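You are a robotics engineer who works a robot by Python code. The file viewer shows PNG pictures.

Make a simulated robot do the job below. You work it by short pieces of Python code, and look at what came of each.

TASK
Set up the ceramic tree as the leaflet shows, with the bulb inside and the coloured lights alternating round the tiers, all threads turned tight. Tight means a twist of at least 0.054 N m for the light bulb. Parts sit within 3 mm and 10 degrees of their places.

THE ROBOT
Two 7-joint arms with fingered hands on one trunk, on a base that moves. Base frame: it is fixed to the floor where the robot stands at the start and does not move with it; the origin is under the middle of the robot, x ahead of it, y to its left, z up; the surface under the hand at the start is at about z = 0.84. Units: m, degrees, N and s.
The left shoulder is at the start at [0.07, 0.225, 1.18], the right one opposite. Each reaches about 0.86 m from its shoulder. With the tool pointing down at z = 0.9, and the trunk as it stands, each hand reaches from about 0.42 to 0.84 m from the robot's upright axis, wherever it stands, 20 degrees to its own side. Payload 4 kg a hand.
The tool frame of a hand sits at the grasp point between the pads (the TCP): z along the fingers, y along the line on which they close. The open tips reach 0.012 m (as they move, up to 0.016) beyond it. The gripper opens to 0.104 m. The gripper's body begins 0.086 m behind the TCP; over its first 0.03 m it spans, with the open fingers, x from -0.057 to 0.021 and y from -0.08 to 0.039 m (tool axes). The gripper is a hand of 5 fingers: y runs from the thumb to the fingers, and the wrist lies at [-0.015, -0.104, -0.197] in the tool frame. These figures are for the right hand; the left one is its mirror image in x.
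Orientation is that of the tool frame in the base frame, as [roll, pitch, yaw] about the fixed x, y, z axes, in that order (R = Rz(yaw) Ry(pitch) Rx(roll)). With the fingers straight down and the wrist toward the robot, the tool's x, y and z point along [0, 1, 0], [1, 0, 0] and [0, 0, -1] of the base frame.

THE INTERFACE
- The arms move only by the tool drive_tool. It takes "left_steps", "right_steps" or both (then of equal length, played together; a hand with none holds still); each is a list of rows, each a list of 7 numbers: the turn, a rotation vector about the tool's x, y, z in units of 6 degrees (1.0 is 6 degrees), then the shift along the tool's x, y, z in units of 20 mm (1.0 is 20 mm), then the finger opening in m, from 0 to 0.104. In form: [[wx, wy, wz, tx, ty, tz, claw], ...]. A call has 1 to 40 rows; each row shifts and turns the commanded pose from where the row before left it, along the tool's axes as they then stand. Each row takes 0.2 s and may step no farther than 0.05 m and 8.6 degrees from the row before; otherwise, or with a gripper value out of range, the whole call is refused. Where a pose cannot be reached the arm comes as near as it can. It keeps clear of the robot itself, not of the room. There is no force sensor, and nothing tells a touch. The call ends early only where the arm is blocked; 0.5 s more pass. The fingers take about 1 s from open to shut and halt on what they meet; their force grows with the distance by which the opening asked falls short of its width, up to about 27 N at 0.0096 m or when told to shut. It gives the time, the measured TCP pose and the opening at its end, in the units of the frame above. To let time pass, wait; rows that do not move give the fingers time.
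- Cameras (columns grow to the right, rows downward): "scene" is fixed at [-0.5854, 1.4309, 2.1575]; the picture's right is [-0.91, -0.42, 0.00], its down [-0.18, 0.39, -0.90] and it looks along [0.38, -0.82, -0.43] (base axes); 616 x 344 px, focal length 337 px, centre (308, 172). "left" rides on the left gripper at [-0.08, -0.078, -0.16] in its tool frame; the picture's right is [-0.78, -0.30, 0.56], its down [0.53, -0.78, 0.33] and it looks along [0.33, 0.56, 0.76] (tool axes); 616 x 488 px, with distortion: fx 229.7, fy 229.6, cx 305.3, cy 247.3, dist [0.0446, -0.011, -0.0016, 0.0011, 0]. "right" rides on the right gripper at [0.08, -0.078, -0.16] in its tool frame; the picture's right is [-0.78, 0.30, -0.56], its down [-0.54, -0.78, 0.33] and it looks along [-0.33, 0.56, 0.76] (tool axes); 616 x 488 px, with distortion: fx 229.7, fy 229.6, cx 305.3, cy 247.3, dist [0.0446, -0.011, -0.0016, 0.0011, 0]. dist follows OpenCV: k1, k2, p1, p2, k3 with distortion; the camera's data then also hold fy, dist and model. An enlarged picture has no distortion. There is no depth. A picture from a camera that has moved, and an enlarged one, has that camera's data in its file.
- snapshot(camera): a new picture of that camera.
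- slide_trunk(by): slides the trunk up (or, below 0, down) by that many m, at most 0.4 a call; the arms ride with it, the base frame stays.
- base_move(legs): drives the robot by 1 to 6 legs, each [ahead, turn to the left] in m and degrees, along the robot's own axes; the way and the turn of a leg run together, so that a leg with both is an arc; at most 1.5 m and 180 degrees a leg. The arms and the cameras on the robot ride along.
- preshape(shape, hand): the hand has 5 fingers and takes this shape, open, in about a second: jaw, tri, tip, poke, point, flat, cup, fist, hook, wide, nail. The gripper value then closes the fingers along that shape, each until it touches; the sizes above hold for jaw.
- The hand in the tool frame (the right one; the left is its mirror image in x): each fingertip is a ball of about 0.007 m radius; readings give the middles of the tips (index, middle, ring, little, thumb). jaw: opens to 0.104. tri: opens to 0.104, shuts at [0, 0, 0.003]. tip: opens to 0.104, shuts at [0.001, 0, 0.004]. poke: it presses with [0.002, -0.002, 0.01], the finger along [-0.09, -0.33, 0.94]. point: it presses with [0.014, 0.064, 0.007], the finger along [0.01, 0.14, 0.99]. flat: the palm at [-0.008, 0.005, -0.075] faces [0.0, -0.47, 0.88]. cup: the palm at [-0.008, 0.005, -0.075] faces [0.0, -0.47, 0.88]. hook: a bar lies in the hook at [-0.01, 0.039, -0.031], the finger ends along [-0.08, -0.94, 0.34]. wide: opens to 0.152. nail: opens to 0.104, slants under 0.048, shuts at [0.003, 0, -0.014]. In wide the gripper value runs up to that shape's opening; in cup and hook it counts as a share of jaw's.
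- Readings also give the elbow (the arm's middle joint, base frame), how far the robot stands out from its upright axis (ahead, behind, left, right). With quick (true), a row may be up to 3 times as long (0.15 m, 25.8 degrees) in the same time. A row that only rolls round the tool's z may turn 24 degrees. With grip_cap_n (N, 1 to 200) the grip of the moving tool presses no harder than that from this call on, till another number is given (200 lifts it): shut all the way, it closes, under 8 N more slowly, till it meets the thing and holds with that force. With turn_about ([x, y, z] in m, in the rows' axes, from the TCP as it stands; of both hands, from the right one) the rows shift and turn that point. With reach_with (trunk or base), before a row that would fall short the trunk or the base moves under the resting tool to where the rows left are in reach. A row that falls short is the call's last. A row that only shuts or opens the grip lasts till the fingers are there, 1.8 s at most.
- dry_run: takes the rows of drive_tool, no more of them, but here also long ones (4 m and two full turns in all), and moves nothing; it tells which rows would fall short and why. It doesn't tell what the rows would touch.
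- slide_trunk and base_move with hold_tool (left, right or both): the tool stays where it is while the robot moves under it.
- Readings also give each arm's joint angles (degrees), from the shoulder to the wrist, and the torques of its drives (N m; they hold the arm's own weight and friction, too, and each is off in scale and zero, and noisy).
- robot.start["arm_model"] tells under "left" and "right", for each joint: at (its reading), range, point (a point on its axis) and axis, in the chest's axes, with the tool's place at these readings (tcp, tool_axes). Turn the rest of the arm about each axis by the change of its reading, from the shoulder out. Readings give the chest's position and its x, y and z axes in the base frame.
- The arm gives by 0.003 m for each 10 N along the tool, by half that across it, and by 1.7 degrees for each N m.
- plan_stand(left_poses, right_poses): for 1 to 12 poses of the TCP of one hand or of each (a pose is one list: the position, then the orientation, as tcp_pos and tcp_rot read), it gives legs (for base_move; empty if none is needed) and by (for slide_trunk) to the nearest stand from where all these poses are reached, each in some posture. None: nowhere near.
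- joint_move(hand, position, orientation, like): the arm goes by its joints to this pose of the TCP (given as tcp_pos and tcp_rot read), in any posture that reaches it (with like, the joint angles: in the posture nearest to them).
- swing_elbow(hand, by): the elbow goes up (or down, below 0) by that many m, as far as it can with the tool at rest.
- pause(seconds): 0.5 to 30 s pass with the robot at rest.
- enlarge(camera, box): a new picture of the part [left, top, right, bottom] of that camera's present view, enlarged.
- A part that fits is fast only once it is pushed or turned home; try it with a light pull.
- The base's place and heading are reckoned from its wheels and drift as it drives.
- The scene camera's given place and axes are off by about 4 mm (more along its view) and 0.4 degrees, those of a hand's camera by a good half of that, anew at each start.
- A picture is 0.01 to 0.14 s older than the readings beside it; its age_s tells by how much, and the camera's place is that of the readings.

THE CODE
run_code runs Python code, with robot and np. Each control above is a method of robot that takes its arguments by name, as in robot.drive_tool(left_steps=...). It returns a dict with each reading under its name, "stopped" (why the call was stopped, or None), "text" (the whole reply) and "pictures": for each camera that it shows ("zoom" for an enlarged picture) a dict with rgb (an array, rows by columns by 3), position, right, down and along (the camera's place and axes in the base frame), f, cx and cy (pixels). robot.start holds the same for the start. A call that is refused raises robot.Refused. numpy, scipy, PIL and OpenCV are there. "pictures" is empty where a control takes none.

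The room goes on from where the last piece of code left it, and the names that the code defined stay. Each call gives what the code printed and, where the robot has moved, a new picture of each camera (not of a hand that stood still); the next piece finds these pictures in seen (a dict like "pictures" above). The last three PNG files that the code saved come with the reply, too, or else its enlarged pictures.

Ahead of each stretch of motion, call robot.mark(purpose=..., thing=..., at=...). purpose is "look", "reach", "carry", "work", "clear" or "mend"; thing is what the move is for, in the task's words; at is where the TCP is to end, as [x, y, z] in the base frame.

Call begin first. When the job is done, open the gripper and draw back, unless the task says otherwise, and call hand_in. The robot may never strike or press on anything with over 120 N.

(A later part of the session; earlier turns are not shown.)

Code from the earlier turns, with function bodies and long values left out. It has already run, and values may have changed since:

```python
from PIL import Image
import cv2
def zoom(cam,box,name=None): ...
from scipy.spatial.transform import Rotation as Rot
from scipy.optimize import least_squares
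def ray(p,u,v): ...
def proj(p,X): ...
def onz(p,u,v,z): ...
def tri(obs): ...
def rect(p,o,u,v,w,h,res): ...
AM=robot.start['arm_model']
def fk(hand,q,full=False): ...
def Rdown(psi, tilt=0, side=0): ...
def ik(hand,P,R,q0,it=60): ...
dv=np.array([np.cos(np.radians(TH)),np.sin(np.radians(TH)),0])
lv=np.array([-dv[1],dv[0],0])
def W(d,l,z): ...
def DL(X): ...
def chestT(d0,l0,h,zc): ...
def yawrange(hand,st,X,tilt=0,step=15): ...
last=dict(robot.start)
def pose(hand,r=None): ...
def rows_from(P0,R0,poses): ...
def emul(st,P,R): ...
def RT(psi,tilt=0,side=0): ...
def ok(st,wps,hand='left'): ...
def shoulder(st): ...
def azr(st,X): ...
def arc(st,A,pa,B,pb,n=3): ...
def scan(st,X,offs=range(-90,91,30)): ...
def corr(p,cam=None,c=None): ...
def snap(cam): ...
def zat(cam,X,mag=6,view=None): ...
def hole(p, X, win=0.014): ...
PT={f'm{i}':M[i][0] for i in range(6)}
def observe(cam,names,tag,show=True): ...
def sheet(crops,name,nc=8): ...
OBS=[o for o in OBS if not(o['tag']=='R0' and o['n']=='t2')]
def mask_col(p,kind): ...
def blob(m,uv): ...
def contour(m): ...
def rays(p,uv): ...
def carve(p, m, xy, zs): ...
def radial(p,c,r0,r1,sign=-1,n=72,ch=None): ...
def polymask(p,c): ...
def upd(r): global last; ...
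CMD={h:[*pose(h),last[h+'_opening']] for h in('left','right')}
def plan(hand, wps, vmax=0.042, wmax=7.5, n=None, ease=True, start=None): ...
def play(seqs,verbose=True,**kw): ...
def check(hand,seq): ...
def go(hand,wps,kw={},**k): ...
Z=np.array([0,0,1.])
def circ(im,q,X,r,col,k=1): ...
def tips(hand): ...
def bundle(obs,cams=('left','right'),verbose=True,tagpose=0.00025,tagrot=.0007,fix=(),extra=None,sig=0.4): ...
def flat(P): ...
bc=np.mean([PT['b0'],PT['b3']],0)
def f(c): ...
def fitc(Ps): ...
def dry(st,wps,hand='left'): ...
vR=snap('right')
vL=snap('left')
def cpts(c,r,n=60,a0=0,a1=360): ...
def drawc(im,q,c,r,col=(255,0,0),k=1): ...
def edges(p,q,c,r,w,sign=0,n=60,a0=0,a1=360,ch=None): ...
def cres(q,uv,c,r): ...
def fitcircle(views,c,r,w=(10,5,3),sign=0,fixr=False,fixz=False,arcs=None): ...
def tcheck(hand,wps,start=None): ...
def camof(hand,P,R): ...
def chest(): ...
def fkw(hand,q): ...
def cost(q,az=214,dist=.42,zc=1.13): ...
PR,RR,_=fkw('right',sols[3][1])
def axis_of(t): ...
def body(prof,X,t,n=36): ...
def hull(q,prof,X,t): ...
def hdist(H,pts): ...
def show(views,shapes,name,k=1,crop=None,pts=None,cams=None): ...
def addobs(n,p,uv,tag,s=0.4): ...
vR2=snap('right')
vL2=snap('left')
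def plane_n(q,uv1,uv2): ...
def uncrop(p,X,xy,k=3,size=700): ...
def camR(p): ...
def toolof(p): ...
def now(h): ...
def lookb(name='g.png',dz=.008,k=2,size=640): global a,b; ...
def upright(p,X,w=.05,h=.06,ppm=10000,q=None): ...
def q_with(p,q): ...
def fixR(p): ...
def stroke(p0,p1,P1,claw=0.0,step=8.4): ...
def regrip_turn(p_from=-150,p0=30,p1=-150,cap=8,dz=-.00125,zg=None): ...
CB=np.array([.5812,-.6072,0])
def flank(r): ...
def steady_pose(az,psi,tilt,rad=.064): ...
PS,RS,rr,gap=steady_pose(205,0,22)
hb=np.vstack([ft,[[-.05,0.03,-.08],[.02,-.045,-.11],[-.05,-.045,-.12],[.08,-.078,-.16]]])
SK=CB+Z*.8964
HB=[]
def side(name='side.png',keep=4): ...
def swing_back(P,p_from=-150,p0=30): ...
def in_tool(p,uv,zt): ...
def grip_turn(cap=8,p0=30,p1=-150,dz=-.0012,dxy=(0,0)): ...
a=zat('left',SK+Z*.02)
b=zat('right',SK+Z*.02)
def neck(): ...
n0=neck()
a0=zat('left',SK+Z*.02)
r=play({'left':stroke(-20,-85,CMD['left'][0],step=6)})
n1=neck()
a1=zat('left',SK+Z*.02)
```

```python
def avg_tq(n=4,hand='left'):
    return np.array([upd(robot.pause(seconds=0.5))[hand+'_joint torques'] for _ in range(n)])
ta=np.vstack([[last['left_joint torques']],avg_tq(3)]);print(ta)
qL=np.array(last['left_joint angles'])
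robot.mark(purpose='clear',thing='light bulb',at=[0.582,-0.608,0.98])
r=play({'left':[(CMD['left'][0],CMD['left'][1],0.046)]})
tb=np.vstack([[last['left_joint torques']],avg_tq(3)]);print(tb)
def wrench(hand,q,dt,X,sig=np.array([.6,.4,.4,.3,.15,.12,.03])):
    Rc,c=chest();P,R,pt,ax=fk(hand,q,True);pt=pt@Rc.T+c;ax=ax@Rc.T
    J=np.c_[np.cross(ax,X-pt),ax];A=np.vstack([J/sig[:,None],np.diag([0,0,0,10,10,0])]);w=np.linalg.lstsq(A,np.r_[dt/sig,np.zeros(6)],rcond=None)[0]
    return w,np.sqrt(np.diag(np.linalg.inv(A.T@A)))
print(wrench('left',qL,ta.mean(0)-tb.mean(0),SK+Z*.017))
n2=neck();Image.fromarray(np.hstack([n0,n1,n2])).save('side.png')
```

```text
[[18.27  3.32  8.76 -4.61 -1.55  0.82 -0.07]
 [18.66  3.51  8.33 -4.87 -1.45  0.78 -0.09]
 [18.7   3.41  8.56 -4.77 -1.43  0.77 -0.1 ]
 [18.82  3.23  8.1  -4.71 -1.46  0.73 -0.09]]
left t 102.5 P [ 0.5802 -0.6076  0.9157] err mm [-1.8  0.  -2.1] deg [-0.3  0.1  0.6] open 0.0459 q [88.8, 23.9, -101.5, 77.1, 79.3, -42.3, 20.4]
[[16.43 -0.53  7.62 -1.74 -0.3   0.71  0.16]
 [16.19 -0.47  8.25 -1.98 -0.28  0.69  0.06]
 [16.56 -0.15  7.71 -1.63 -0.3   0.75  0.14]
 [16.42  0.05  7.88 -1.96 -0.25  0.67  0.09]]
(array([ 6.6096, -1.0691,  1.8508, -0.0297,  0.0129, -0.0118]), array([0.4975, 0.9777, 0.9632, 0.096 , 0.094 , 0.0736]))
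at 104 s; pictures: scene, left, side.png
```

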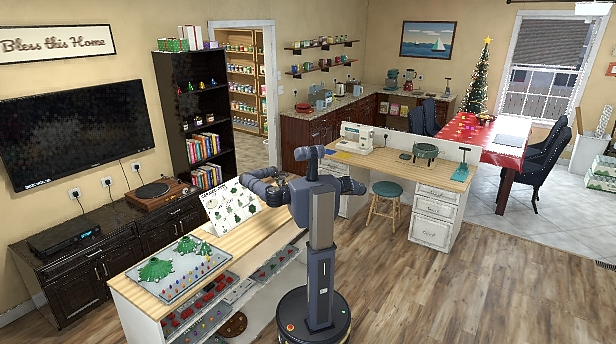

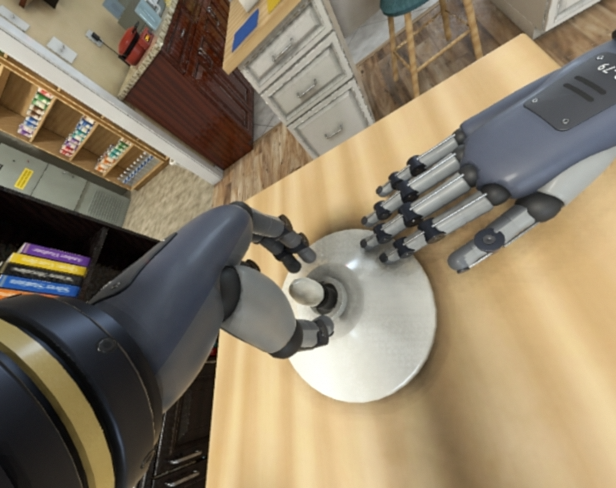

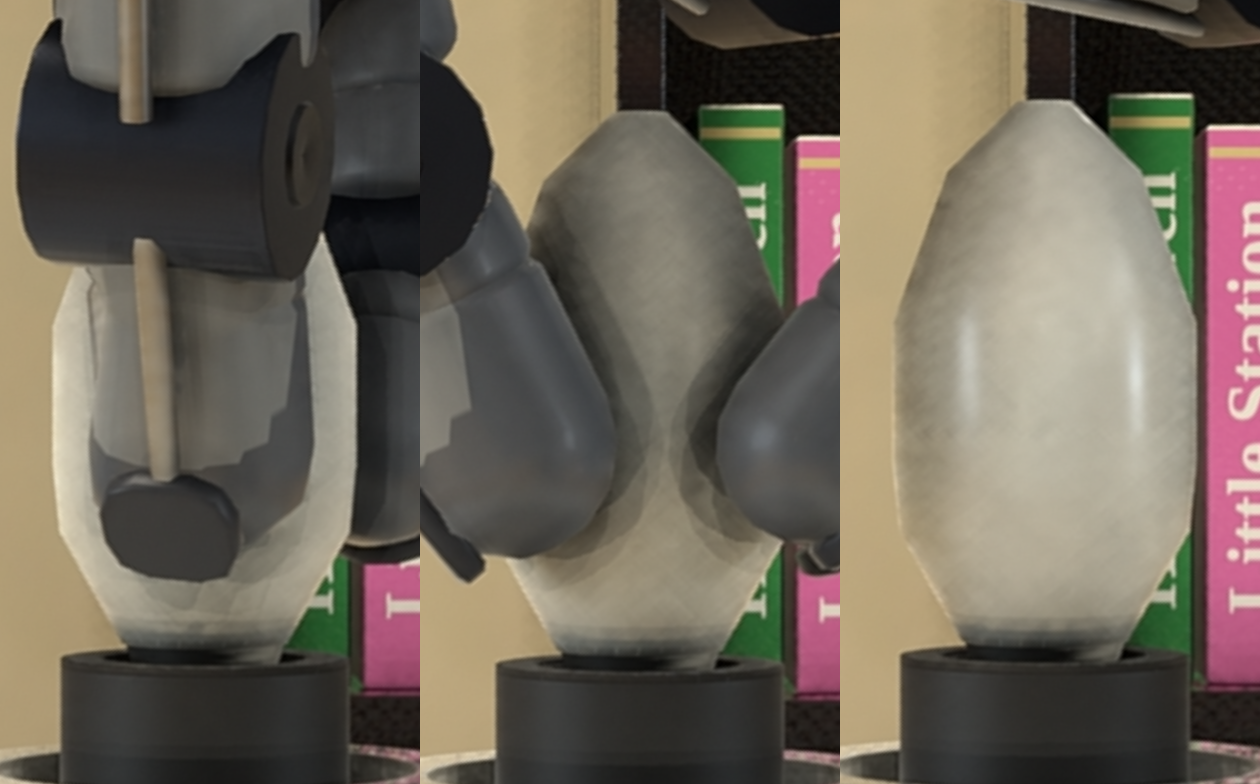

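```python
Rc,c_=chest();SH=Rc@np.array(AM['left']['point'][1])+c_;print(SH,DL(SH))
def wp(d,l,z,psi,claw=0.0,tilt=0): return (W(d,l,z),RT(psi,tilt),claw)
def dryw(wps,hand='left',start=None,pre=[]):
    ps=pre+list(wps)
    r=robot.dry_run(**{hand+'_steps':rows_from(CMD[hand][0],CMD[hand][1],ps)})
    return r['text'].split('\n')[0][:170]
print(DL(CMD['left'][0]))
out=[wp(.674,-.503,.97,-70),wp(.66,-.3,1.0,-45),wp(.67,-.05,1.0,-10),wp(.67,.2,1.02,25),wp(.72,.563,1.0,55)]
print('out',dryw(out))
for zc,dm in [(1.03,.615),(1.06,.635),(1.10,.66)]:
  for pm in(-60,-30,0,30,60):
    back=[wp(.72,.563,.92,55),wp(.72,.563,1.03,55),wp(.65,.33,zc,(55+pm)/2+10),wp(dm,.15,zc,pm+15),wp(dm,0,zc,pm),wp(dm,-.2,zc,pm-20),wp(dm+.02,-.35,zc,(pm-65)/2-10),wp(.674,-.503,1.03,-65)]
    print(zc,dm,pm,dryw(back,pre=out))
```

```text
[ 0.3093 -0.059   1.1858] [ 0.3148 -0.0072  1.1858]
[ 0.6743 -0.5032  0.9178]
out every row is in reach
1.03 0.615 -60 every row is in reach
1.03 0.615 -30 left hand would fall short: row 10, 11 (row 10: joint 4 at its end (1 is at the shoulder); short by 0.03 m and 3.0 degrees; another posture of the arm reaches the last po
1.03 0.615 0 left hand would fall short: row 10, 11, 12, 13 (row 10: joint 4 at its end (1 is at the shoulder); short by 0.137 m and 13.0 degrees; another posture of the arm reaches t
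1.03 0.615 30 left hand would fall short: row 9, 10, 11, 12, 13 (row 9: joint 4 at its end (1 is at the shoulder); short by 0.005 m and 0.0 degrees; another posture of the arm reaches 
1.03 0.615 60 left hand would fall short: row 13 (row 13: joint 1, 2 at its end (1 is at the shoulder); short by 0.137 m and 45.0 degrees; another posture of the arm reaches the last p
1.06 0.635 -60 every row is in reach
1.06 0.635 -30 every row is in reach
1.06 0.635 0 left hand would fall short: row 10, 11 (row 10: joint 4 at its end (1 is at the shoulder); short by 0.056 m and 6.0 degrees; another posture of the arm reaches the last p
1.06 0.635 30 left hand would fall short: row 10, 13 (row 10: joint 4 at its end (1 is at the shoulder); short by 0.039 m and 4.0 degrees; another posture of the arm reaches the last p
1.06 0.635 60 left hand would fall short: row 13 (row 13: joint 1, 2 at its end (1 is at the shoulder); short by 0.114 m and 37.0 degrees; another posture of the arm reaches the last p
1.1 0.66 -60 every row is in reach
1.1 0.66 -30 every row is in reach
1.1 0.66 0 every row is in reach
1.1 0.66 30 left hand would fall short: row 13 (row 13: joint 1, 2 at its end (1 is at the shoulder); short by 0.09 m and 20.0 degrees; another posture of the arm reaches the last po
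1.1 0.66 60 left hand would fall short: row 13 (row 13: joint 1, 2 at its end (1 is at the shoulder); short by 0.106 m and 33.0 degrees; another posture of the arm reaches the last p
at 104 s; pictures: scene
```

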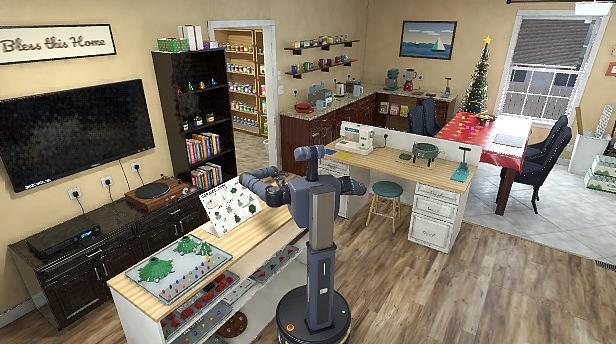

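```python
for p_,c in((vL,'left'),(vL2,'left'),(vR,'right'),(vR2,'right')): p_['cam']=c
BR=tri([(corr(vL),370,342),(corr(vR2),150,380)]);TR=tri([(corr(vL),177,174),(corr(vL2),93,90)]);print(DL(BR[0]),BR[1],DL(TR[0]),TR[1])
print('BL',DL(onz(corr(vR2),46,478,.84)),DL(onz(corr(vL),183,460,.84)),'BR',DL(onz(corr(vR2),150,380,.84)),DL(onz(corr(vL),370,342,.84)))
print('front',[DL(onz(corr(vR),u,v,.84)) for u,v in[(0,391),(150,353),(298,314)]],'far',DL(onz(corr(vR),266,158,.84)),DL(onz(corr(vR),5,96,.84)))
print('big tier top seen in L5',DL(onz(corr(vL2),84,226,.92)))
```

```text
[ 0.6682 -0.2706  0.8429] [0.0001, 0.0001] [ 0.8126 -0.2726  1.1085] [0.0011, 0.0011]
BL [0.6666 0.1492 0.84  ] [0.6647 0.1553 0.84  ] BR [ 0.6712 -0.2652  0.84  ] [ 0.6688 -0.2697  0.84  ]
front [array([ 0.4346, -0.2924,  0.84  ]), array([ 0.4361, -0.4413,  0.84  ]), array([ 0.442 , -0.7321,  0.84  ])] far [ 0.8821 -0.7288  0.84  ] [ 0.8776 -0.2654  0.84  ]
big tier top seen in L5 [0.71   0.6799 0.92  ]
at 104 s; pictures: none, as the robot has not moved
```

```python
def handS(w,shape='tri'):
    h=w/2
    S=[(-.0085,h+.007,.003,.009),(-.0095,min(h+.026,.064),-.03,.012),(-.012,min(h+.028,.052),-.06,.012),(-.012,.028,-.09,.015),(.015,.028,-.09,.015),(.044,.022,-.09,.015),
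       (.03,.03,-.035,.012),(.047,.02,-.045,.012),(.025,-.005,-.055,.01),
       (0,-h-.007,.003,.009),(0,-h-.015,-.02,.012),(0,-min(h+.022,.056),-.045,.014),(-.004,-.048,-.085,.022),(.015,-.05,-.12,.035),(.015,-.07,-.15,.045),(.015,-.104,-.197,.055),(-.085,-.088,-.175,.035)]
    S+=[(.0085,h+.007,.003,.009),(.0095,min(h+.026,.064),-.03,.012)] if shape=='tri' else [(.01,.035,-.03,.012),(.008,-.003,-.045,.009)]
    return np.array(S)
def leaf_dist(X):
    D=np.c_[X@dv,X@lv,X[:,2]];o=np.array([.666,0,.84]);e=np.array([.8126,0,1.1085])-o;L=np.linalg.norm(e);e/=L
    s=np.clip((D-o)@e,0,L);Q=o+s[:,None]*e;Q[:,1]=np.clip(D[:,1],-.274,.156);n=np.array([-e[2],0,e[0]])
    d=np.linalg.norm(D-Q,axis=1);ins=((D-o)@n<0)&(Q[:,1]==D[:,1])&(D[:,2]<1.108);return np.where(ins,-d,d)
def prof_dist(X,c,prof):
    # distance to a solid of revolution; prof: (r,z) polyline from the axis at the top, outward and down
    p=np.c_[np.linalg.norm((X-c)[:,:2],axis=1),X[:,2]];pr=np.array(prof);A=pr[:-1];E=pr[1:]-A
    t=np.clip(((p[:,None]-A)*E).sum(2)/(E*E).sum(1),0,1);d=np.linalg.norm(p[:,None]-A-t[...,None]*E,axis=2).min(1)
    poly=np.vstack([pr,[[0,pr[-1,1]]]]).astype(np.float32)*1000
    ins=np.array([cv2.pointPolygonTest(poly,(float(a*1000),float(b*1000)),False)>0 for a,b in p]);return np.where(ins,-d,d)
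OBST={'base':(CB,[(0,.937),(.011,.925),(.02,.888),(.036,.881),(.086,.85),(.086,.84)]),
      'big':(W(.715,.575,0),[(0,.925),(.026,.92),(.108,.868),(.108,.84)]),'mid':(W(.755,.345,0),[(0,.925),(.026,.92),(.083,.868),(.083,.84)]),'top':(W(.62,.305,0),[(0,.933),(.012,.93),(.057,.868),(.057,.84)]),'star':(W(.525,.365,0),[(0,.903),(.022,.9),(.022,.84)])}
def clearance(seq,shape='tri',load=None,skip=()):
    out={}
    for i,(P,R,w) in enumerate(seq):
        S=handS(max(w,.012) if load is None else load[0],shape)
        if load is not None and len(load[1]): S=np.vstack([S,load[1]])
        X=P+S[:,:3]@R.T
        dd={'leaf':leaf_dist(X)-S[:,3]};dd.update({k:prof_dist(X,*o)-S[:,3] for k,o in OBST.items() if k not in skip})
        for k,d in dd.items():
            if k not in out or d.min()<out[k][0]: out[k]=(round(float(d.min()),3),i,int(d.argmin()))
    return {k:v for k,v in out.items() if v[0]<.08}
P0=CMD['left'][0]
wl=[(P0+Z*.045,RT(-72),.05),wp(.645,-.30,1.02,-55,.06),wp(.635,-.05,1.04,-35,.06),wp(.645,.2,1.04,5,.07),wp(.705,.55,1.01,52,.08)]
sl=plan('left',wl);print(len(sl),clearance(sl),check('left',sl))
wr=[(PS+Z*.03,RS,.104),(PS+[-.03,-.03,.075],Rot.from_matrix([RS,RR])[0].as_matrix(),.104),(PR,RR,.104)]
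sr=plan('right',wr);print(len(sr),check('right',sr))
for P_,R_,_ in sr:
    H=P_+hb@R_.T;print(H[:,2].min().round(3),np.linalg.norm((H-CB)[:,:2],axis=1).min().round(3),end=' | ')
```

```text
29 {'leaf': (0.066, 18, 1), 'base': (0.011, 0, 9), 'big': (0.076, 28, 17)} every row is in reach
16 every row is in reach
0.866 0.065 | 0.899 0.065 | 0.931 0.088 | 0.949 0.113 | 0.956 0.136 | 0.96 0.159 | 0.962 0.183 | 0.963 0.207 | 0.962 0.227 | 0.959 0.246 | 0.955 0.265 | 0.95 0.283 | 0.943 0.3 | 0.936 0.315 | 0.929 0.325 | 0.926 0.33 |
at 104 s; pictures: scene
```

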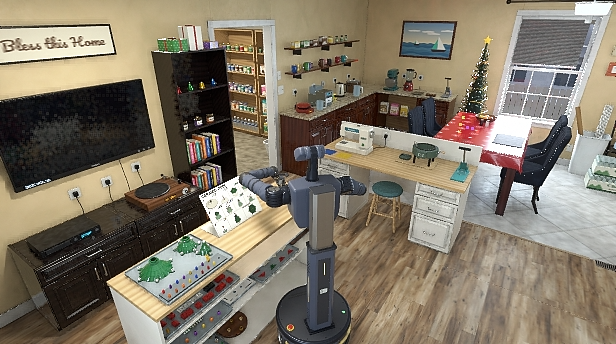

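```python
robot.mark(purpose='reach',thing='bottom tier',at=[float(x) for x in W(.715,.575,.915)])
sr=sr+[sr[-1]]*(len(sl)-len(sr))
r=play({'left':sl,'right':sr});print(r['left_elbow'],r['chest position'])
```

```text
left t 106.7 P [ 0.5882 -0.4098  1.0162] err mm [-197.9 -835.9    6.2] deg [  -0.3    0.2 -107.5] open 0.0586 q [105.4, 57.1, -102.7, 120.8, 69.6, -60.2, 51.2]
right t 106.7 P [ 0.3906 -0.7016  0.9243] err mm [ 38.1  99.5 -54.9] deg [-61.3   0.8  28.7] open 0.0002 q [79.7, 60.3, -98.8, 101.9, -90.1, 14.5, -171.4]
time: 106.7
left_tcp_pos: [0.5882, -0.4098, 1.0162]
left_tcp_rot: [-179.9, 0.3, 25.0]
left_opening: 0.0586
left_shape: tri
left_fingertips: [[-0.0091, 0.0365, 0.0044], [0.0092, 0.0368, 0.0042], [0.0251, -0.0076, -0.0562], [0.0362, -0.0091, -0.0612], [-0.0004, -0.0376, 0.0022]]
left_joint angles: [105.4, 57.1, -102.7, 120.8, 69.6, -60.2, 51.2]
left_joint torques: [11.08, -1.76, 7.95, -2.42, -0.56, 0.39, 0.1]
left_elbow: [0.6316, -0.0047, 1.2327]
right_tcp_pos: [0.3906, -0.7016, 0.9243]
right_tcp_rot: [158.8, -15.9, 81.2]
right_opening: 0.0002
right_shape: flat
right_fingertips: [[0.012, 0.0963, -0.0239], [-0.0098, 0.1058, -0.0194], [-0.0328, 0.0985, -0.0239], [-0.0545, 0.076, -0.0364], [0.0403, 0.0559, -0.0473]]
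right_joint angles: [79.7, 60.3, -98.8, 101.9, -90.1, 14.5, -171.4]
right_joint torques: [16.3, 0.51, 6.73, 1.93, 0.06, -1.26, -0.25]
right_elbow: [-0.081, -0.7002, 1.1507]
right hand out of reach, approached as far as the arm can: row 7 (row 7: joint 7 at its end (1 is at the shoulder); short by 0.021 m and 7.0 degrees)
left joints allow a turn about the tool's z of: [200.0, -130.0]
right joints allow a turn about the tool's z of: [0.0, 0.0]
trunk travel left (down, up): [-0.681, 0.259]
robot x, y, heading: [0.0976, -0.1702, -45.2]
stands out: [0.687, 0.27, 0.561, 0.573]
chest position: [0.1009, -0.1697, 1.1857]
chest axes: [[0.7051, -0.7091, -0.0002], [0.7091, 0.7051, 0.0002], [0.0, -0.0003, 1.0]]
[0.6316, -0.0047, 1.2327] [0.1009, -0.1697, 1.1857]
at 107 s; pictures: scene, right, left
```

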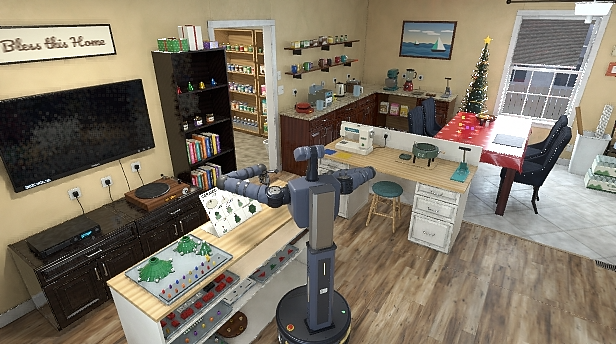

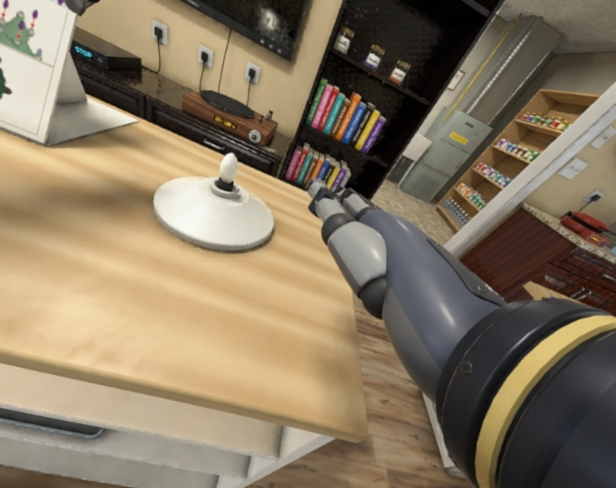

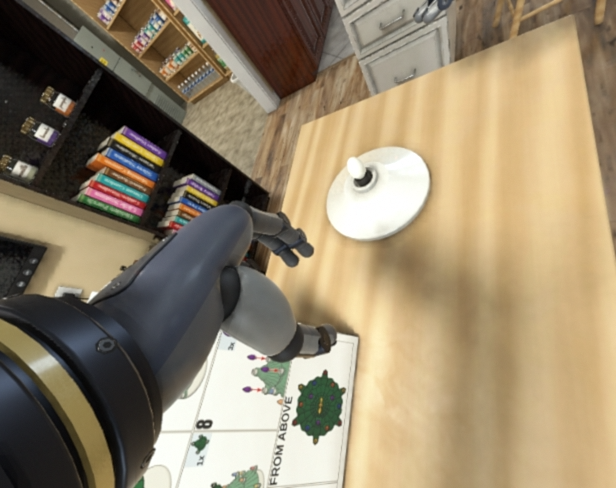

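```python
def cmd_offset(hand):
    r=robot.dry_run(**{hand+'_steps':[[0,0,0,0,0,0,float(CMD[hand][2])]]})
    k=[k for k in r if 'fingertips' in k][0];F=np.array(r[k]);ftl=np.array(last[hand+'_fingertips'])
    return F,ftl
F,ftl=cmd_offset('left');print((F-(sl[6][0]+ftl@sl[6][1].T)).mean(0),(F-tips('left')).mean(0))
F,ftl=cmd_offset('right');print((F-(sr[6][0]+ftl@sr[6][1].T)).mean(0),(F-tips('right')).mean(0))
qn=np.array(last['right_joint angles']);qo=np.array([43.9,55.9,-40.1,78.8,-65.1,48.2,-150.1])
for f in np.linspace(0,1,7):
    P_,R_,_=fkw('right',qn+(qo-qn)*f);H=P_+hb@R_.T;print(H[:,2].min().round(3),np.linalg.norm((H-CB)[:,:2],axis=1).min().round(3),end=' | ')
```

```text
[-0.0021  0.0011 -0.0026] [-0.0042 -0.0021 -0.    ]
[ 0.0107  0.0257 -0.005 ] [-0.0005  0.0011 -0.0004]
0.962 0.158 | 0.96 0.176 | 0.955 0.194 | 0.95 0.22 | 0.943 0.253 | 0.936 0.29 | 0.93 0.331 |
at 107 s; pictures: scene
```

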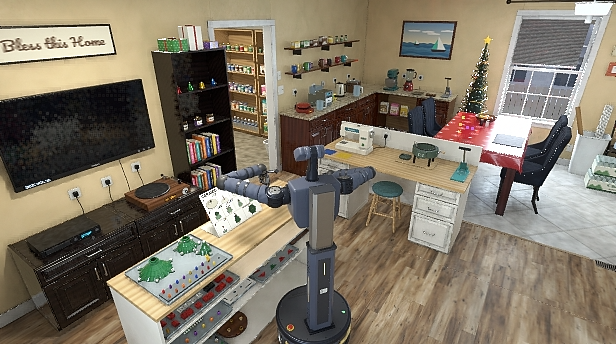

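```python
def resync(hand,R=None):
    R=pose(hand)[1] if R is None else R
    F,ftl=cmd_offset(hand);CMD[hand]=[(F-ftl@R.T).mean(0),R,CMD[hand][2]]
def play(seqs,verbose=True,**kw):
    N=len(next(iter(seqs.values())));r=None
    for i in range(0,N,40):
        a={h+'_steps':rows_from(CMD[h][0],CMD[h][1],s[i:i+40]) for h,s in seqs.items()}
        r=upd(robot.drive_tool(**a,**kw))
        for h,s in seqs.items(): CMD[h]=list(s[i:i+40][-1])
        if r['stopped'] or 'out of reach' in r['text'] or 'short' in r['text']:
            print(r['text'])
            for h in seqs: resync(h)
            raise RuntimeError('move ended early: '+str(r['stopped']))
    for h in seqs:
        P,R=pose(h)
        if verbose: print(h,'t',r['time'],'P',P,'err mm',np.round((P-CMD[h][0])*1e3,1),'deg',np.round(np.degrees(Rot.from_matrix(R@CMD[h][1].T).as_rotvec()),1),'open',r[h+'_opening'],'q',r[h+'_joint angles'])
    return r
CMD['left']=list(sl[6]);resync('left',sl[6][1])
robot.mark(purpose='clear',thing='base',at=[float(x) for x in PR])
r=upd(robot.joint_move(hand='right',position=[float(x) for x in PR],orientation=[float(x) for x in Rot.from_matrix(RR).as_euler('xyz',degrees=True)],like=[float(x) for x in qo]))
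print(r['stopped'],r['right_tcp_pos'],r['right_joint angles'],r['time']);CMD['right']=[PR,RR,.104]
wl=[wp(.635,-.05,1.04,-35,.06),wp(.645,.2,1.04,5,.07),wp(.705,.55,1.01,52,.08)]
sl=plan('left',wl);c_=check('left',sl);print(len(sl),clearance(sl),c_)
if c_=='every row is in reach':
    robot.mark(purpose='reach',thing='bottom tier',at=[float(x) for x in W(.715,.575,.915)])
    r=play({'left':sl});print(r['left_elbow'],r['chest position'])
```

```text
None [0.3529, -0.7997, 0.9793] [42.7, 55.8, -39.1, 79.3, -65.5, 48.2, -150.0] 109.0
23 {'leaf': (0.067, 11, 18), 'big': (0.076, 22, 17)} every row is in reach
left t 114.9 P [0.7828 0.4263 1.0117] err mm [-3.3  0.2  1.7] deg [-0.2 -0.1  0.4] open 0.079 q [110.7, 120.7, -83.3, 59.2, 53.5, -71.1, 23.5]
[0.4174, 0.2494, 1.135] [0.1021, -0.1704, 1.1868]
at 115 s; pictures: scene, right, left
```

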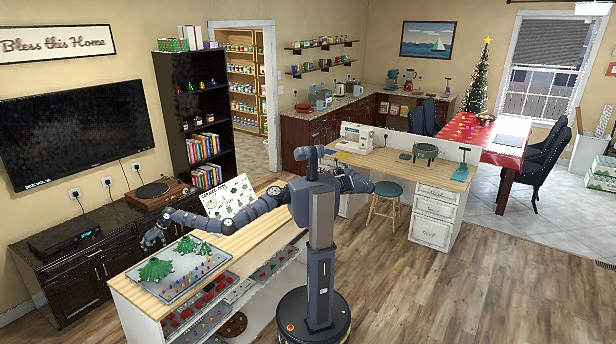

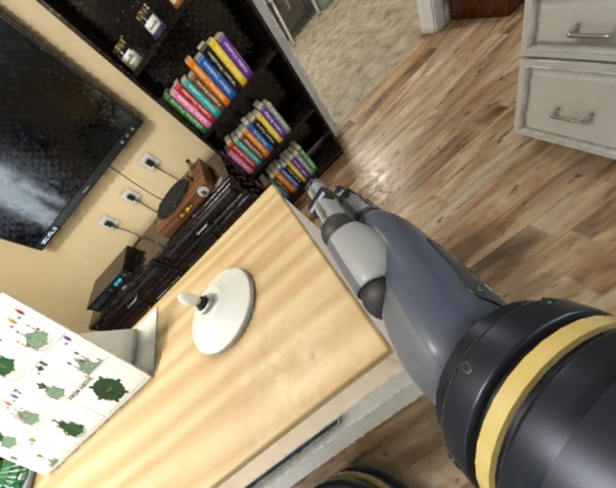

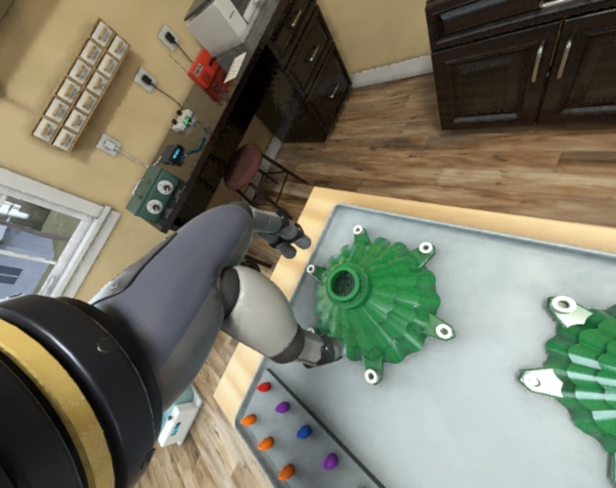

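```python
v=snap('left');q=corr(v)
print('radii',[round(float(np.linalg.norm((PT[f'b{i}']-bc)[:2])),4) for i in range(4)],np.mean([np.linalg.norm((PT[f'm{i}']-np.mean([PT[f'm{j}'] for j in range(6)],0))[:2]) for i in range(6)]),[PT[k] for k in('t0','t1','t2','ta','m0')])
guess={'B0':(426,247),'B1':(446,330),'B2':(372,375),'B4':(311,268),'B5':(357,229),'M4':(563,304),'M5':(533,381)}
for k,uv in guess.items(): PT[k]=onz(q,*uv,.8645)
n0_=len(OBS);cr=observe('left',list(guess),'L6');sheet(cr,'obs.png')
def fit_ring(obs,rad,idx,x0,fixz=None):
    def f(x):
        out=[]
        for o in obs:
            a=np.radians(x[3]+idx[o['n']]);X=np.array([x[0]+rad*np.cos(a),x[1]+rad*np.sin(a),x[2]]);out+=list(proj(corr(o['p']),X)-o['uv'])
        return np.r_[out,0 if fixz is None else (x[2]-fixz)*1e5]
    s=least_squares(f,x0,x_scale=[1e-3,1e-3,1e-3,1]);return s.x,np.abs(s.fun).max()
ob=[o for o in OBS[n0_:] if o['n'][0]=='B']
for o in OBS[n0_:]: print(o['n'],onz(corr(o['p']),*o['uv'],.8645))
idx={f'B{i}':-60*i for i in range(6)}
BT,e=fit_ring(ob,.0979,idx,[.8,.45,.8645,-39]);print(BT,e,fit_ring(ob,.0979,idx,[.8,.45,.8645,-39],.8645))
nk=zat('left',np.r_[BT[:2],.915])
c0=np.r_[BT[:2],0]
show([nk],[(c0+Z*(BT[2]+.0585),.0197),(c0+Z*(BT[2]+.0585),.0152),(c0+Z*(BT[2]+.051),.026)],'g.png',k=1.6)
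```

```text
radii [0.0972, 0.0977, 0.0984, 0.0985] 0.07292768887496179 [array([0.6144, 0.1969, 0.8651]), array([0.6793, 0.1447, 0.8651]), array([0.6918, 0.227 , 0.8651]), array([0.6619, 0.1897, 0.9308]), array([0.723 , 0.2144, 0.8651])]
B0 [0.8775 0.3802 0.8645]
B1 [0.7857 0.3447 0.8645]
B2 [0.7091 0.4066 0.8645]
B4 [0.816  0.5393 0.8645]
B5 [0.8925 0.4772 0.8645]
M4 [0.8406 0.2634 0.8645]
M5 [0.7676 0.2741 0.8645]
[  0.8008   0.4414   0.866  -38.8975] 0.6192671458518362 (array([  0.8008,   0.4417,   0.8645, -38.8923]), np.float64(2.579396143218162))
at 115 s; pictures: obs.png, g.png
```

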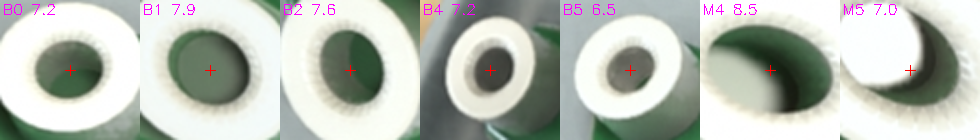

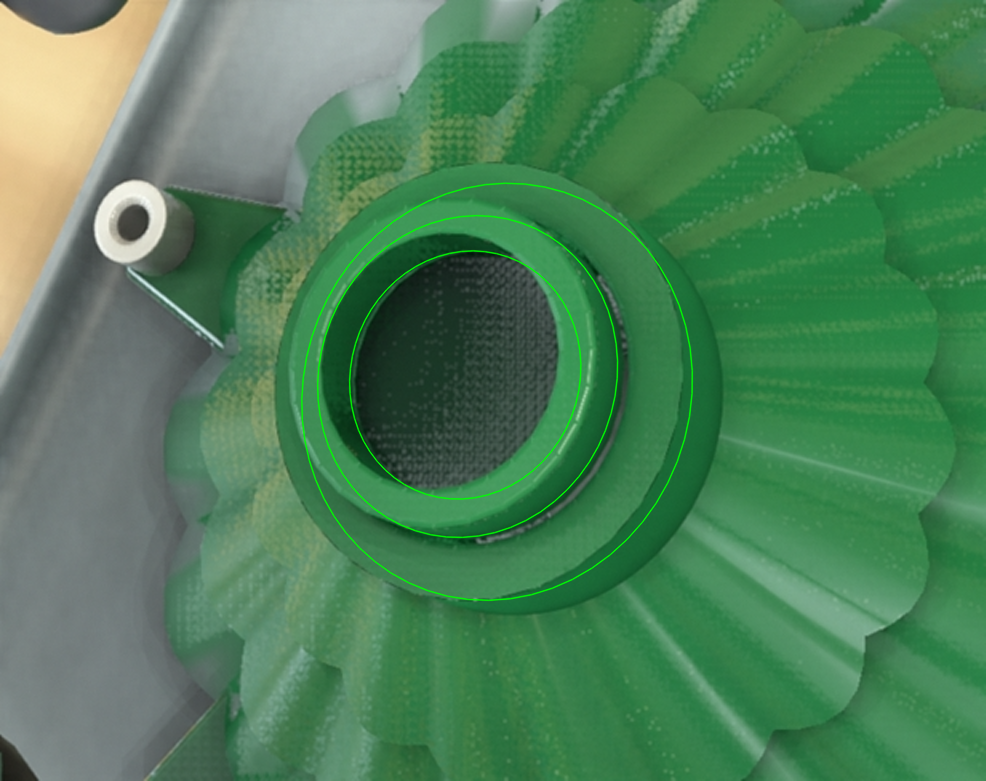

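```python
def fit_axis_circle(p,c,uvs,k=1):
    q=corr(p);uv=(np.array(uvs,float)+.5)/k-.5
    s=least_squares(lambda x:cres(q,uv,np.r_[c[:2],x[0]],x[1]),[c[2],.02],x_scale=1e-3);return s.x,np.abs(s.fun).max()
cc=np.r_[BT[:2],.925]
print('spigot in',fit_axis_circle(nk,cc,[(445,232),(380,255),(335,310),(321,365),(345,445),(430,488),(520,450),(558,360),(530,270)],1.6))
print('spigot out',fit_axis_circle(nk,cc,[(455,199),(370,225),(310,300),(291,385),(330,480),(430,528),(540,480),(592,360),(550,245)],1.6))
print('ledge',fit_axis_circle(nk,cc,[(490,162),(380,195),(300,280),(275,400),(320,530),(470,599),(600,555),(670,460),(683,380),(650,250),(570,180)],1.6))
print('neck foot',fit_axis_circle(nk,cc,[(520,614),(600,596),(670,540),(712,460),(722,390),(705,305)],1.6))
```

```text
spigot in (array([0.9317, 0.0154]), np.float64(0.00024068477064517063))
spigot out (array([0.9316, 0.0195]), np.float64(0.0002960294764083951))
ledge (array([0.9226, 0.0271]), np.float64(0.00044965276148555347))
neck foot (array([0.9086, 0.0268]), np.float64(0.00023047862167822203))
at 115 s; pictures: none, as the robot has not moved
```

```python
Pp,Rp=toolof(nk);print(Pp,CMD['left'][0],pose('left')[0])
R=CMD['left'][1]
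tgt=np.r_[BT[:2],.9200]-R@[-.0004,.001,0]
Pg=CMD['left'][0]+(tgt-Pp);print(Pg)
r=go('left',[(Pg+Z*.04,R,.078),(Pg,R,.072)],vmax=.025)
v=snap('left');print(toolof(v)[0])
ob=[];n0_=len(OBS);cr=observe('left',['B0','B1','B2','B4','B5'],'L7');ob=OBS[n0_:]
print([o['n'] for o in ob],fit_ring(ob,.0979,idx,BT))
nk=zat('left',np.r_[BT[:2],.92],mag=3.5);Image.fromarray(nk['rgb']).save('g.png')
```

```text
[0.7817 0.4264 1.0108] [0.7861 0.4261 1.01  ] [0.7828 0.4263 1.0117]
[0.8041 0.4407 0.9192]
left t 116.5 P [0.8001 0.4407 0.9187] err mm [-4.   0.  -0.5] deg [-0.2 -0.1  0.4] open 0.0735 q [119.1, 118.1, -99.9, 47.6, 56.7, -57.9, 21.7]
[0.8009 0.4394 0.9204]
[] (array([  0.8008,   0.4414,   0.866 , -38.8975]), np.float64(0.0))
at 116 s; pictures: scene, left, g.png
```

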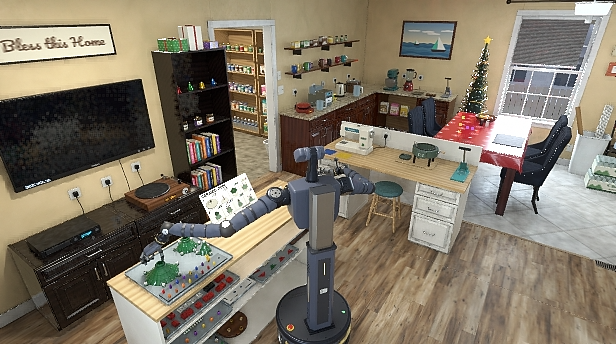

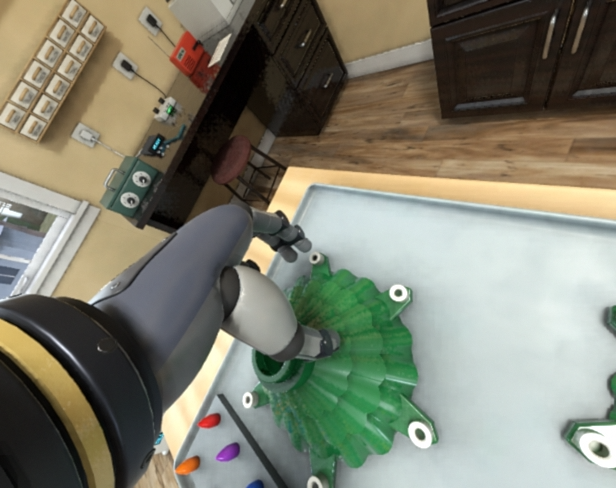

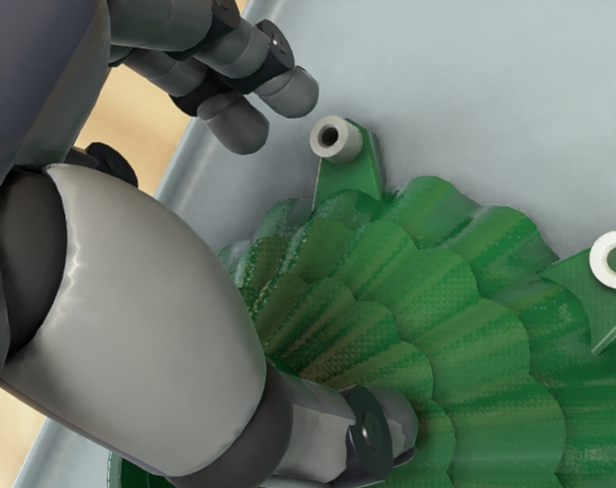

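```python
q=corr(v)
print('expected',proj(q,[PT[k] for k in('B0','B1','B2','B4','B5','M4','M5')]).round())
for uv in [(399,293),(420,433),(317,485),(250,400),(316,258),(600,446)]: print(uv,onz(q,*uv,.866))
print('neck',onz(q,275,362,.9316))
print('lights',[DL(onz(q,*uv,.872)) for uv in[(210,420),(188,466),(228,453)]])
print(last['left_fingertips'],last['left_joint torques'],last['left_elbow'])
zs_=zoom('scene',[125,225,225,305])
Image.fromarray(np.hstack([cv2.resize(zs_['rgb'],None,fx=2,fy=2,interpolation=cv2.INTER_CUBIC)])).save('g.png')
zl_=zoom('left',[170,250,450,488]);Image.fromarray(zl_['rgb']).save('g2.png')
```

```text
expected [[421. 235.]
 [450. 355.]
 [345. 416.]
 [277. 266.]
 [334. 215.]
 [640. 320.]
 [593. 448.]]
(399, 293) [0.8223 0.3862 0.866 ]
(420, 433) [0.7308 0.3518 0.866 ]
(317, 485) [0.6562 0.4136 0.866 ]
(250, 400) [0.6706 0.5084 0.866 ]
(316, 258) [0.8377 0.4826 0.866 ]
(600, 446) [0.7709 0.2741 0.866 ]
neck [0.7416 0.4424 0.9316]
lights [array([0.5303, 0.6461, 0.872 ]), array([0.4793, 0.6454, 0.872 ]), array([0.5295, 0.6042, 0.872 ])]
[[-0.0091, 0.0431, 0.0044], [0.0085, 0.0433, 0.0035], [0.0251, -0.0076, -0.0562], [0.0367, -0.0076, -0.0619], [0.0002, -0.0431, 0.003]] [-4.61, -11.32, 5.43, 0.46, -0.3, 0.75, 0.14] [0.4369, 0.2378, 1.1098]
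at 116 s; pictures: g.png, g2.png
```

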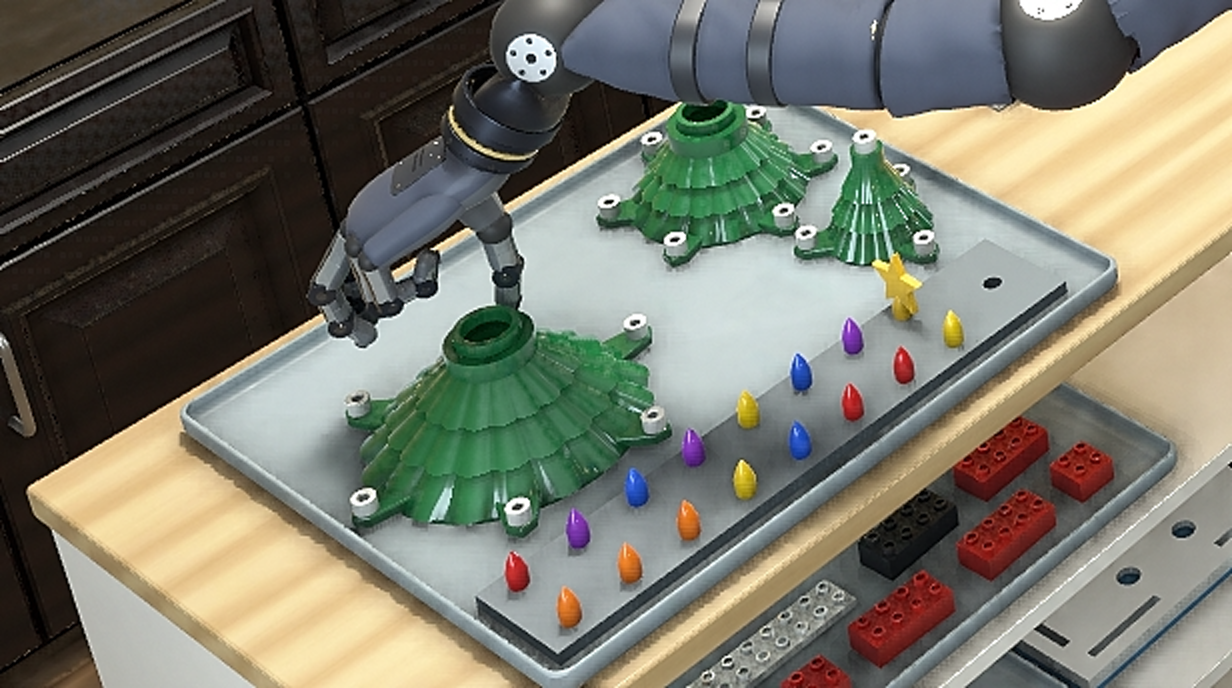

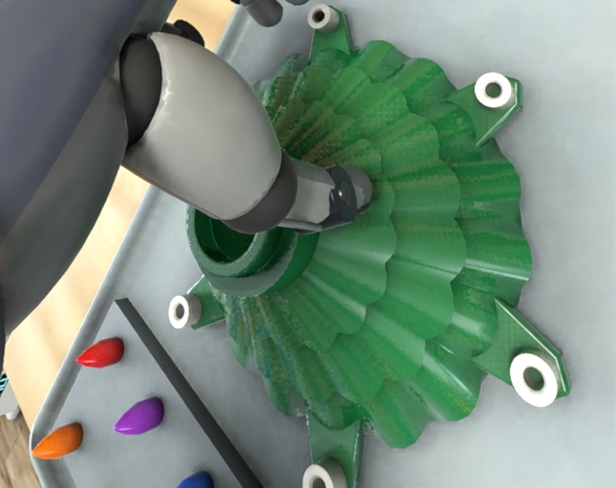

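```python
seq=plan('left',[(Pg+Z*.04,R,.078),(Pg,R,.072)],vmax=.025,start=[np.array([.7861,.4261,1.01]),R,.08])
for s_ in seq: print(s_[0],round(s_[2],4))
print(np.array(rows_from(np.array([.7861,.4261,1.01]),R,seq)).round(3))
print(r['text'])
print(Z,R)
q0_=np.array([110.7,120.7,-83.3,59.2,53.5,-71.1,23.5]);q1_=np.array(last['left_joint angles'])
for f in np.linspace(0,1,5): print(fkw('left',q0_+(q1_-q0_)*f)[0])
```

```text
[0.7902 0.4294 1.0029] 0.0797
[0.7975 0.4353 0.9881] 0.0791
[0.8035 0.4402 0.9676] 0.0783
[0.8041 0.4407 0.9456] 0.0759
[0.8041 0.4407 0.928 ] 0.0733
[0.8041 0.4407 0.9192] 0.072
[[-0.    -0.     0.    -0.016  0.262  0.353  0.08 ]
 [ 0.     0.     0.    -0.029  0.471  0.742  0.079]
 [ 0.     0.     0.    -0.024  0.384  1.026  0.078]
 [ 0.     0.     0.    -0.002  0.039  1.098  0.076]
 [ 0.     0.     0.    -0.    -0.     0.88   0.073]
 [ 0.     0.     0.    -0.    -0.     0.44   0.072]]
time: 116.5
left_tcp_pos: [0.8001, 0.4407, 0.9187]
left_tcp_rot: [-179.9, 0.2, 132.9]
left_opening: 0.0735
left_shape: tri
left_fingertips: [[-0.0091, 0.0431, 0.0044], [0.0085, 0.0433, 0.0035], [0.0251, -0.0076, -0.0562], [0.0367, -0.0076, -0.0619], [0.0002, -0.0431, 0.003]]
left_joint angles: [119.1, 118.1, -99.9, 47.6, 56.7, -57.9, 21.7]
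left_joint torques: [-4.61, -11.32, 5.43, 0.46, -0.3, 0.75, 0.14]
left_elbow: [0.4369, 0.2378, 1.1098]
right_tcp_pos: [0.353, -0.7997, 0.9792]
right_tcp_rot: [-146.6, -64.1, 9.7]
right_opening: 0.0002
right_shape: flat
right_fingertips: [[0.012, 0.0963, -0.0239], [-0.0098, 0.1058, -0.0194], [-0.0328, 0.0985, -0.0239], [-0.0545, 0.076, -0.0364], [0.0403, 0.0559, -0.0473]]
right_joint angles: [43.4, 56.1, -39.4, 79.6, -65.5, 48.4, -149.3]
right_joint torques: [16.33, 7.27, 5.17, 3.62, 0.49, -0.68, -0.4]
right_elbow: [-0.0969, -0.6689, 1.0497]
left joints allow a turn about the tool's z of: [30.0, -50.0]
trunk travel left (down, up): [-0.675, 0.265]
robot x, y, heading: [0.0977, -0.1702, -45.2]
stands out: [0.736, 0.27, 0.998, 0.566]
chest position: [0.1026, -0.1691, 1.1801]
chest axes: [[0.7052, -0.709, 0.0], [0.709, 0.7052, -0.0001], [0.0001, 0.0001, 1.0]]
[0. 0. 1.] [[-0.6756  0.7373  0.    ]
 [ 0.7373  0.6756  0.    ]
 [ 0.      0.     -1.    ]]
[0.7823 0.428  1.0048]
[0.7883 0.431  0.9819]
[0.7934 0.4342 0.96  ]
[0.7976 0.4377 0.9393]
[0.8009 0.4415 0.9199]
at 116 s; pictures: none, as the robot has not moved
```

```python
guess={'C0':(399,293),'C1':(420,433),'C3':(250,400),'C5':(316,258)}
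for k,uv in guess.items(): PT[k]=onz(q,*uv,.866)
n0_=len(OBS);cr=observe('left',list(guess),'L7');sheet(cr,'obs.png');ob=OBS[n0_:]
idx={f'C{i}':-60*i for i in range(6)}
BT2,e=fit_ring(ob,.0979,idx,[.746,.447,.866,-39]);print(BT2,e,[o['n'] for o in ob],DL(np.r_[BT2[:2],0]))
for o in ob: print(o['n'],onz(corr(o['p']),*o['uv'],BT2[2]))
```

```text
[  0.746    0.4481   0.8682 -39.1372] 1.9438025971948036 ['C0', 'C1', 'C3', 'C5'] [0.6618 0.5651 0.    ]
C0 [0.8218 0.3862 0.8682]
C1 [0.7304 0.3514 0.8682]
C3 [0.6702 0.5098 0.8682]
C5 [0.8374 0.4834 0.8682]
at 116 s; pictures: obs.png
```

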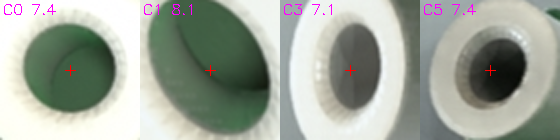

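```python
Pp,Rp=toolof(v);R=CMD['left'][1];P0=CMD['left'][0]
tgt=np.r_[BT2[:2],Pp[2]+.001]-R@[-.0004,.001,0];Pg=P0+(tgt-Pp);print(Pg)
robot.mark(purpose='mend',thing='bottom tier',at=[float(x) for x in tgt])
OBST['big']=(np.r_[BT2[:2],0],[(0,.932),(.0195,.932),(.0195,.923),(.027,.923),(.027,.909),(.085,.862),(.108,.868),(.108,.84)])
seq=plan('left',[(P0+[.002,0,.028],R,.078),(P0+[-.012,.002,.043],R,.078),(Pg+Z*.04,R,.078)],vmax=.018)
print(len(seq),clearance(seq),check('left',seq))
r=play({'left':seq})
v=snap('left');n0_=len(OBS);cr=observe('left',['C0','C1','C3','C5'],'L8');ob=OBS[n0_:]
BT3,e=fit_ring(ob,.0979,idx,BT2);print(BT3,e,[o['n'] for o in ob],toolof(v)[0],r['chest position'])
```

```text
[0.7482 0.449  0.9202]
7 {'big': (0.01, 0, 9)} every row is in reach
left t 118.3 P [0.7442 0.4495 0.9586] err mm [-4.   0.5 -1.6] deg [-0.1 -0.1  0.4] open 0.0793 q [111.9, 127.7, -88.4, 61.8, 56.0, -65.4, 21.9]
[  0.7445   0.4491   0.8656 -39.1071] 0.2659319265132467 ['C0', 'C1', 'C5'] [0.7438 0.4498 0.9597] [0.1023, -0.1691, 1.1801]
at 118 s; pictures: scene, left, 737_zoom.png, 738_zoom.png, 739_zoom.png
```

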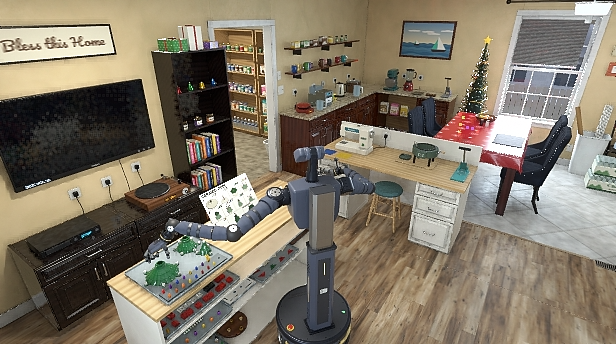

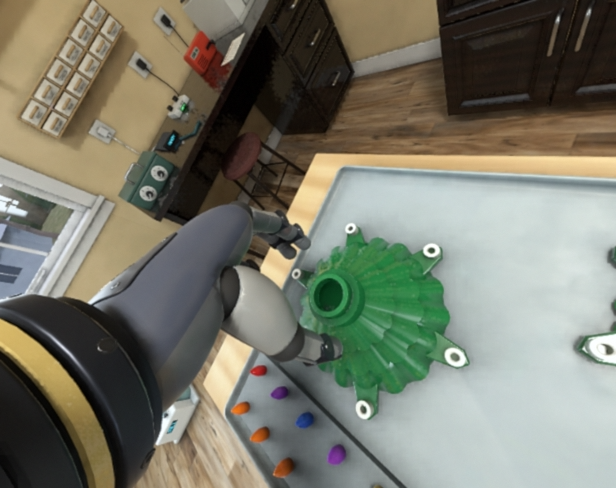

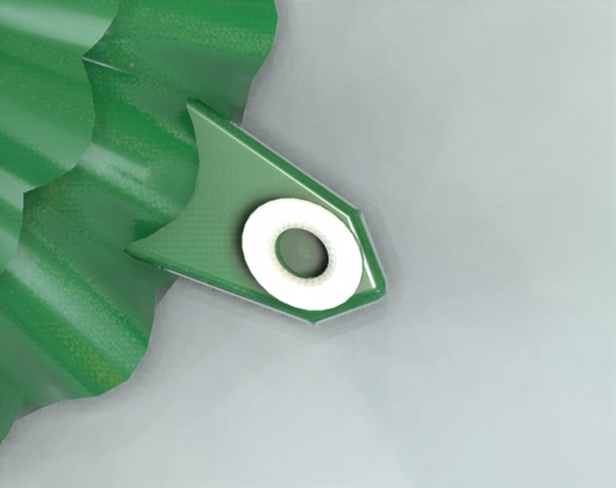

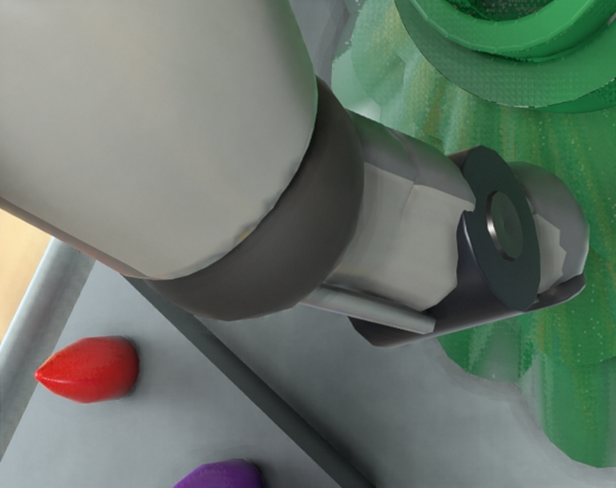

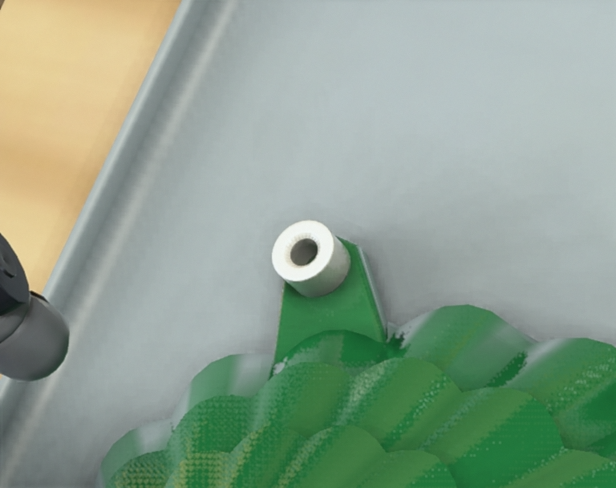

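```python
LV=[]   # stored views of the lights
for X in (W(.505,.625,.872),W(.505,.54,.872)):
    p_=zat('left',X,mag=4)
    if p_: LV.append(p_)
Pp,Rp=toolof(v);P0=CMD['left'][0]
tgt=np.r_[BT3[:2],BT3[2]+.054]-R@[-.0004,.001,0];Pg=P0+(tgt-Pp);print(Pg)
robot.mark(purpose='reach',thing='bottom tier',at=[float(x) for x in tgt])
r=go('left',[(Pg,R,.070)],vmax=.016)
v=snap('left');n0_=len(OBS);cr=observe('left',['C0','C1','C2' if 'C2' in PT else 'C3','C5'],'L9');ob=OBS[n0_:]
okk=len(ob)>=2
if okk:
    BT4,e=fit_ring(ob,.0979,idx,BT3);Pp,Rp=toolof(v);off=Rp.T@(BT4[:3]-Pp);print(BT4,e,[o['n'] for o in ob],off)
    if np.abs(off[:2]).max()<.004:
        r=play({'left':[(Pg,R,0.0)]},grip_cap_n=20);print(r['left_fingertips'])
nk=zat('left',np.r_[BT3[:2],.92],mag=3.5);Image.fromarray(nk['rgb']).save('g.png')
```

```text
[0.7479 0.4479 0.9201]
left t 119.7 P [0.744  0.447  0.9183] err mm [-3.9 -0.9 -1.8] deg [-0.2 -0.1  0.4] open 0.0715 q [115.7, 129.0, -95.0, 61.2, 55.3, -60.9, 22.8]
[  0.7444   0.4484   0.8654 -39.1594] 0.5311849259606731 ['C0', 'C1', 'C5'] [-0.0003  0.0018  0.0523]
left t 121.2 P [0.7438 0.4475 0.9182] err mm [-4.1 -0.4 -1.9] deg [-0.2 -0.1  0.4] open 0.0457 q [115.6, 129.0, -95.0, 61.1, 55.3, -60.9, 22.8]
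[[-0.0084, 0.0294, 0.0039], [0.0088, 0.029, 0.004], [0.0249, -0.0063, -0.057], [0.0362, -0.0074, -0.064], [-0.0001, -0.0313, 0.002]]
at 121 s; pictures: scene, left, g.png
```

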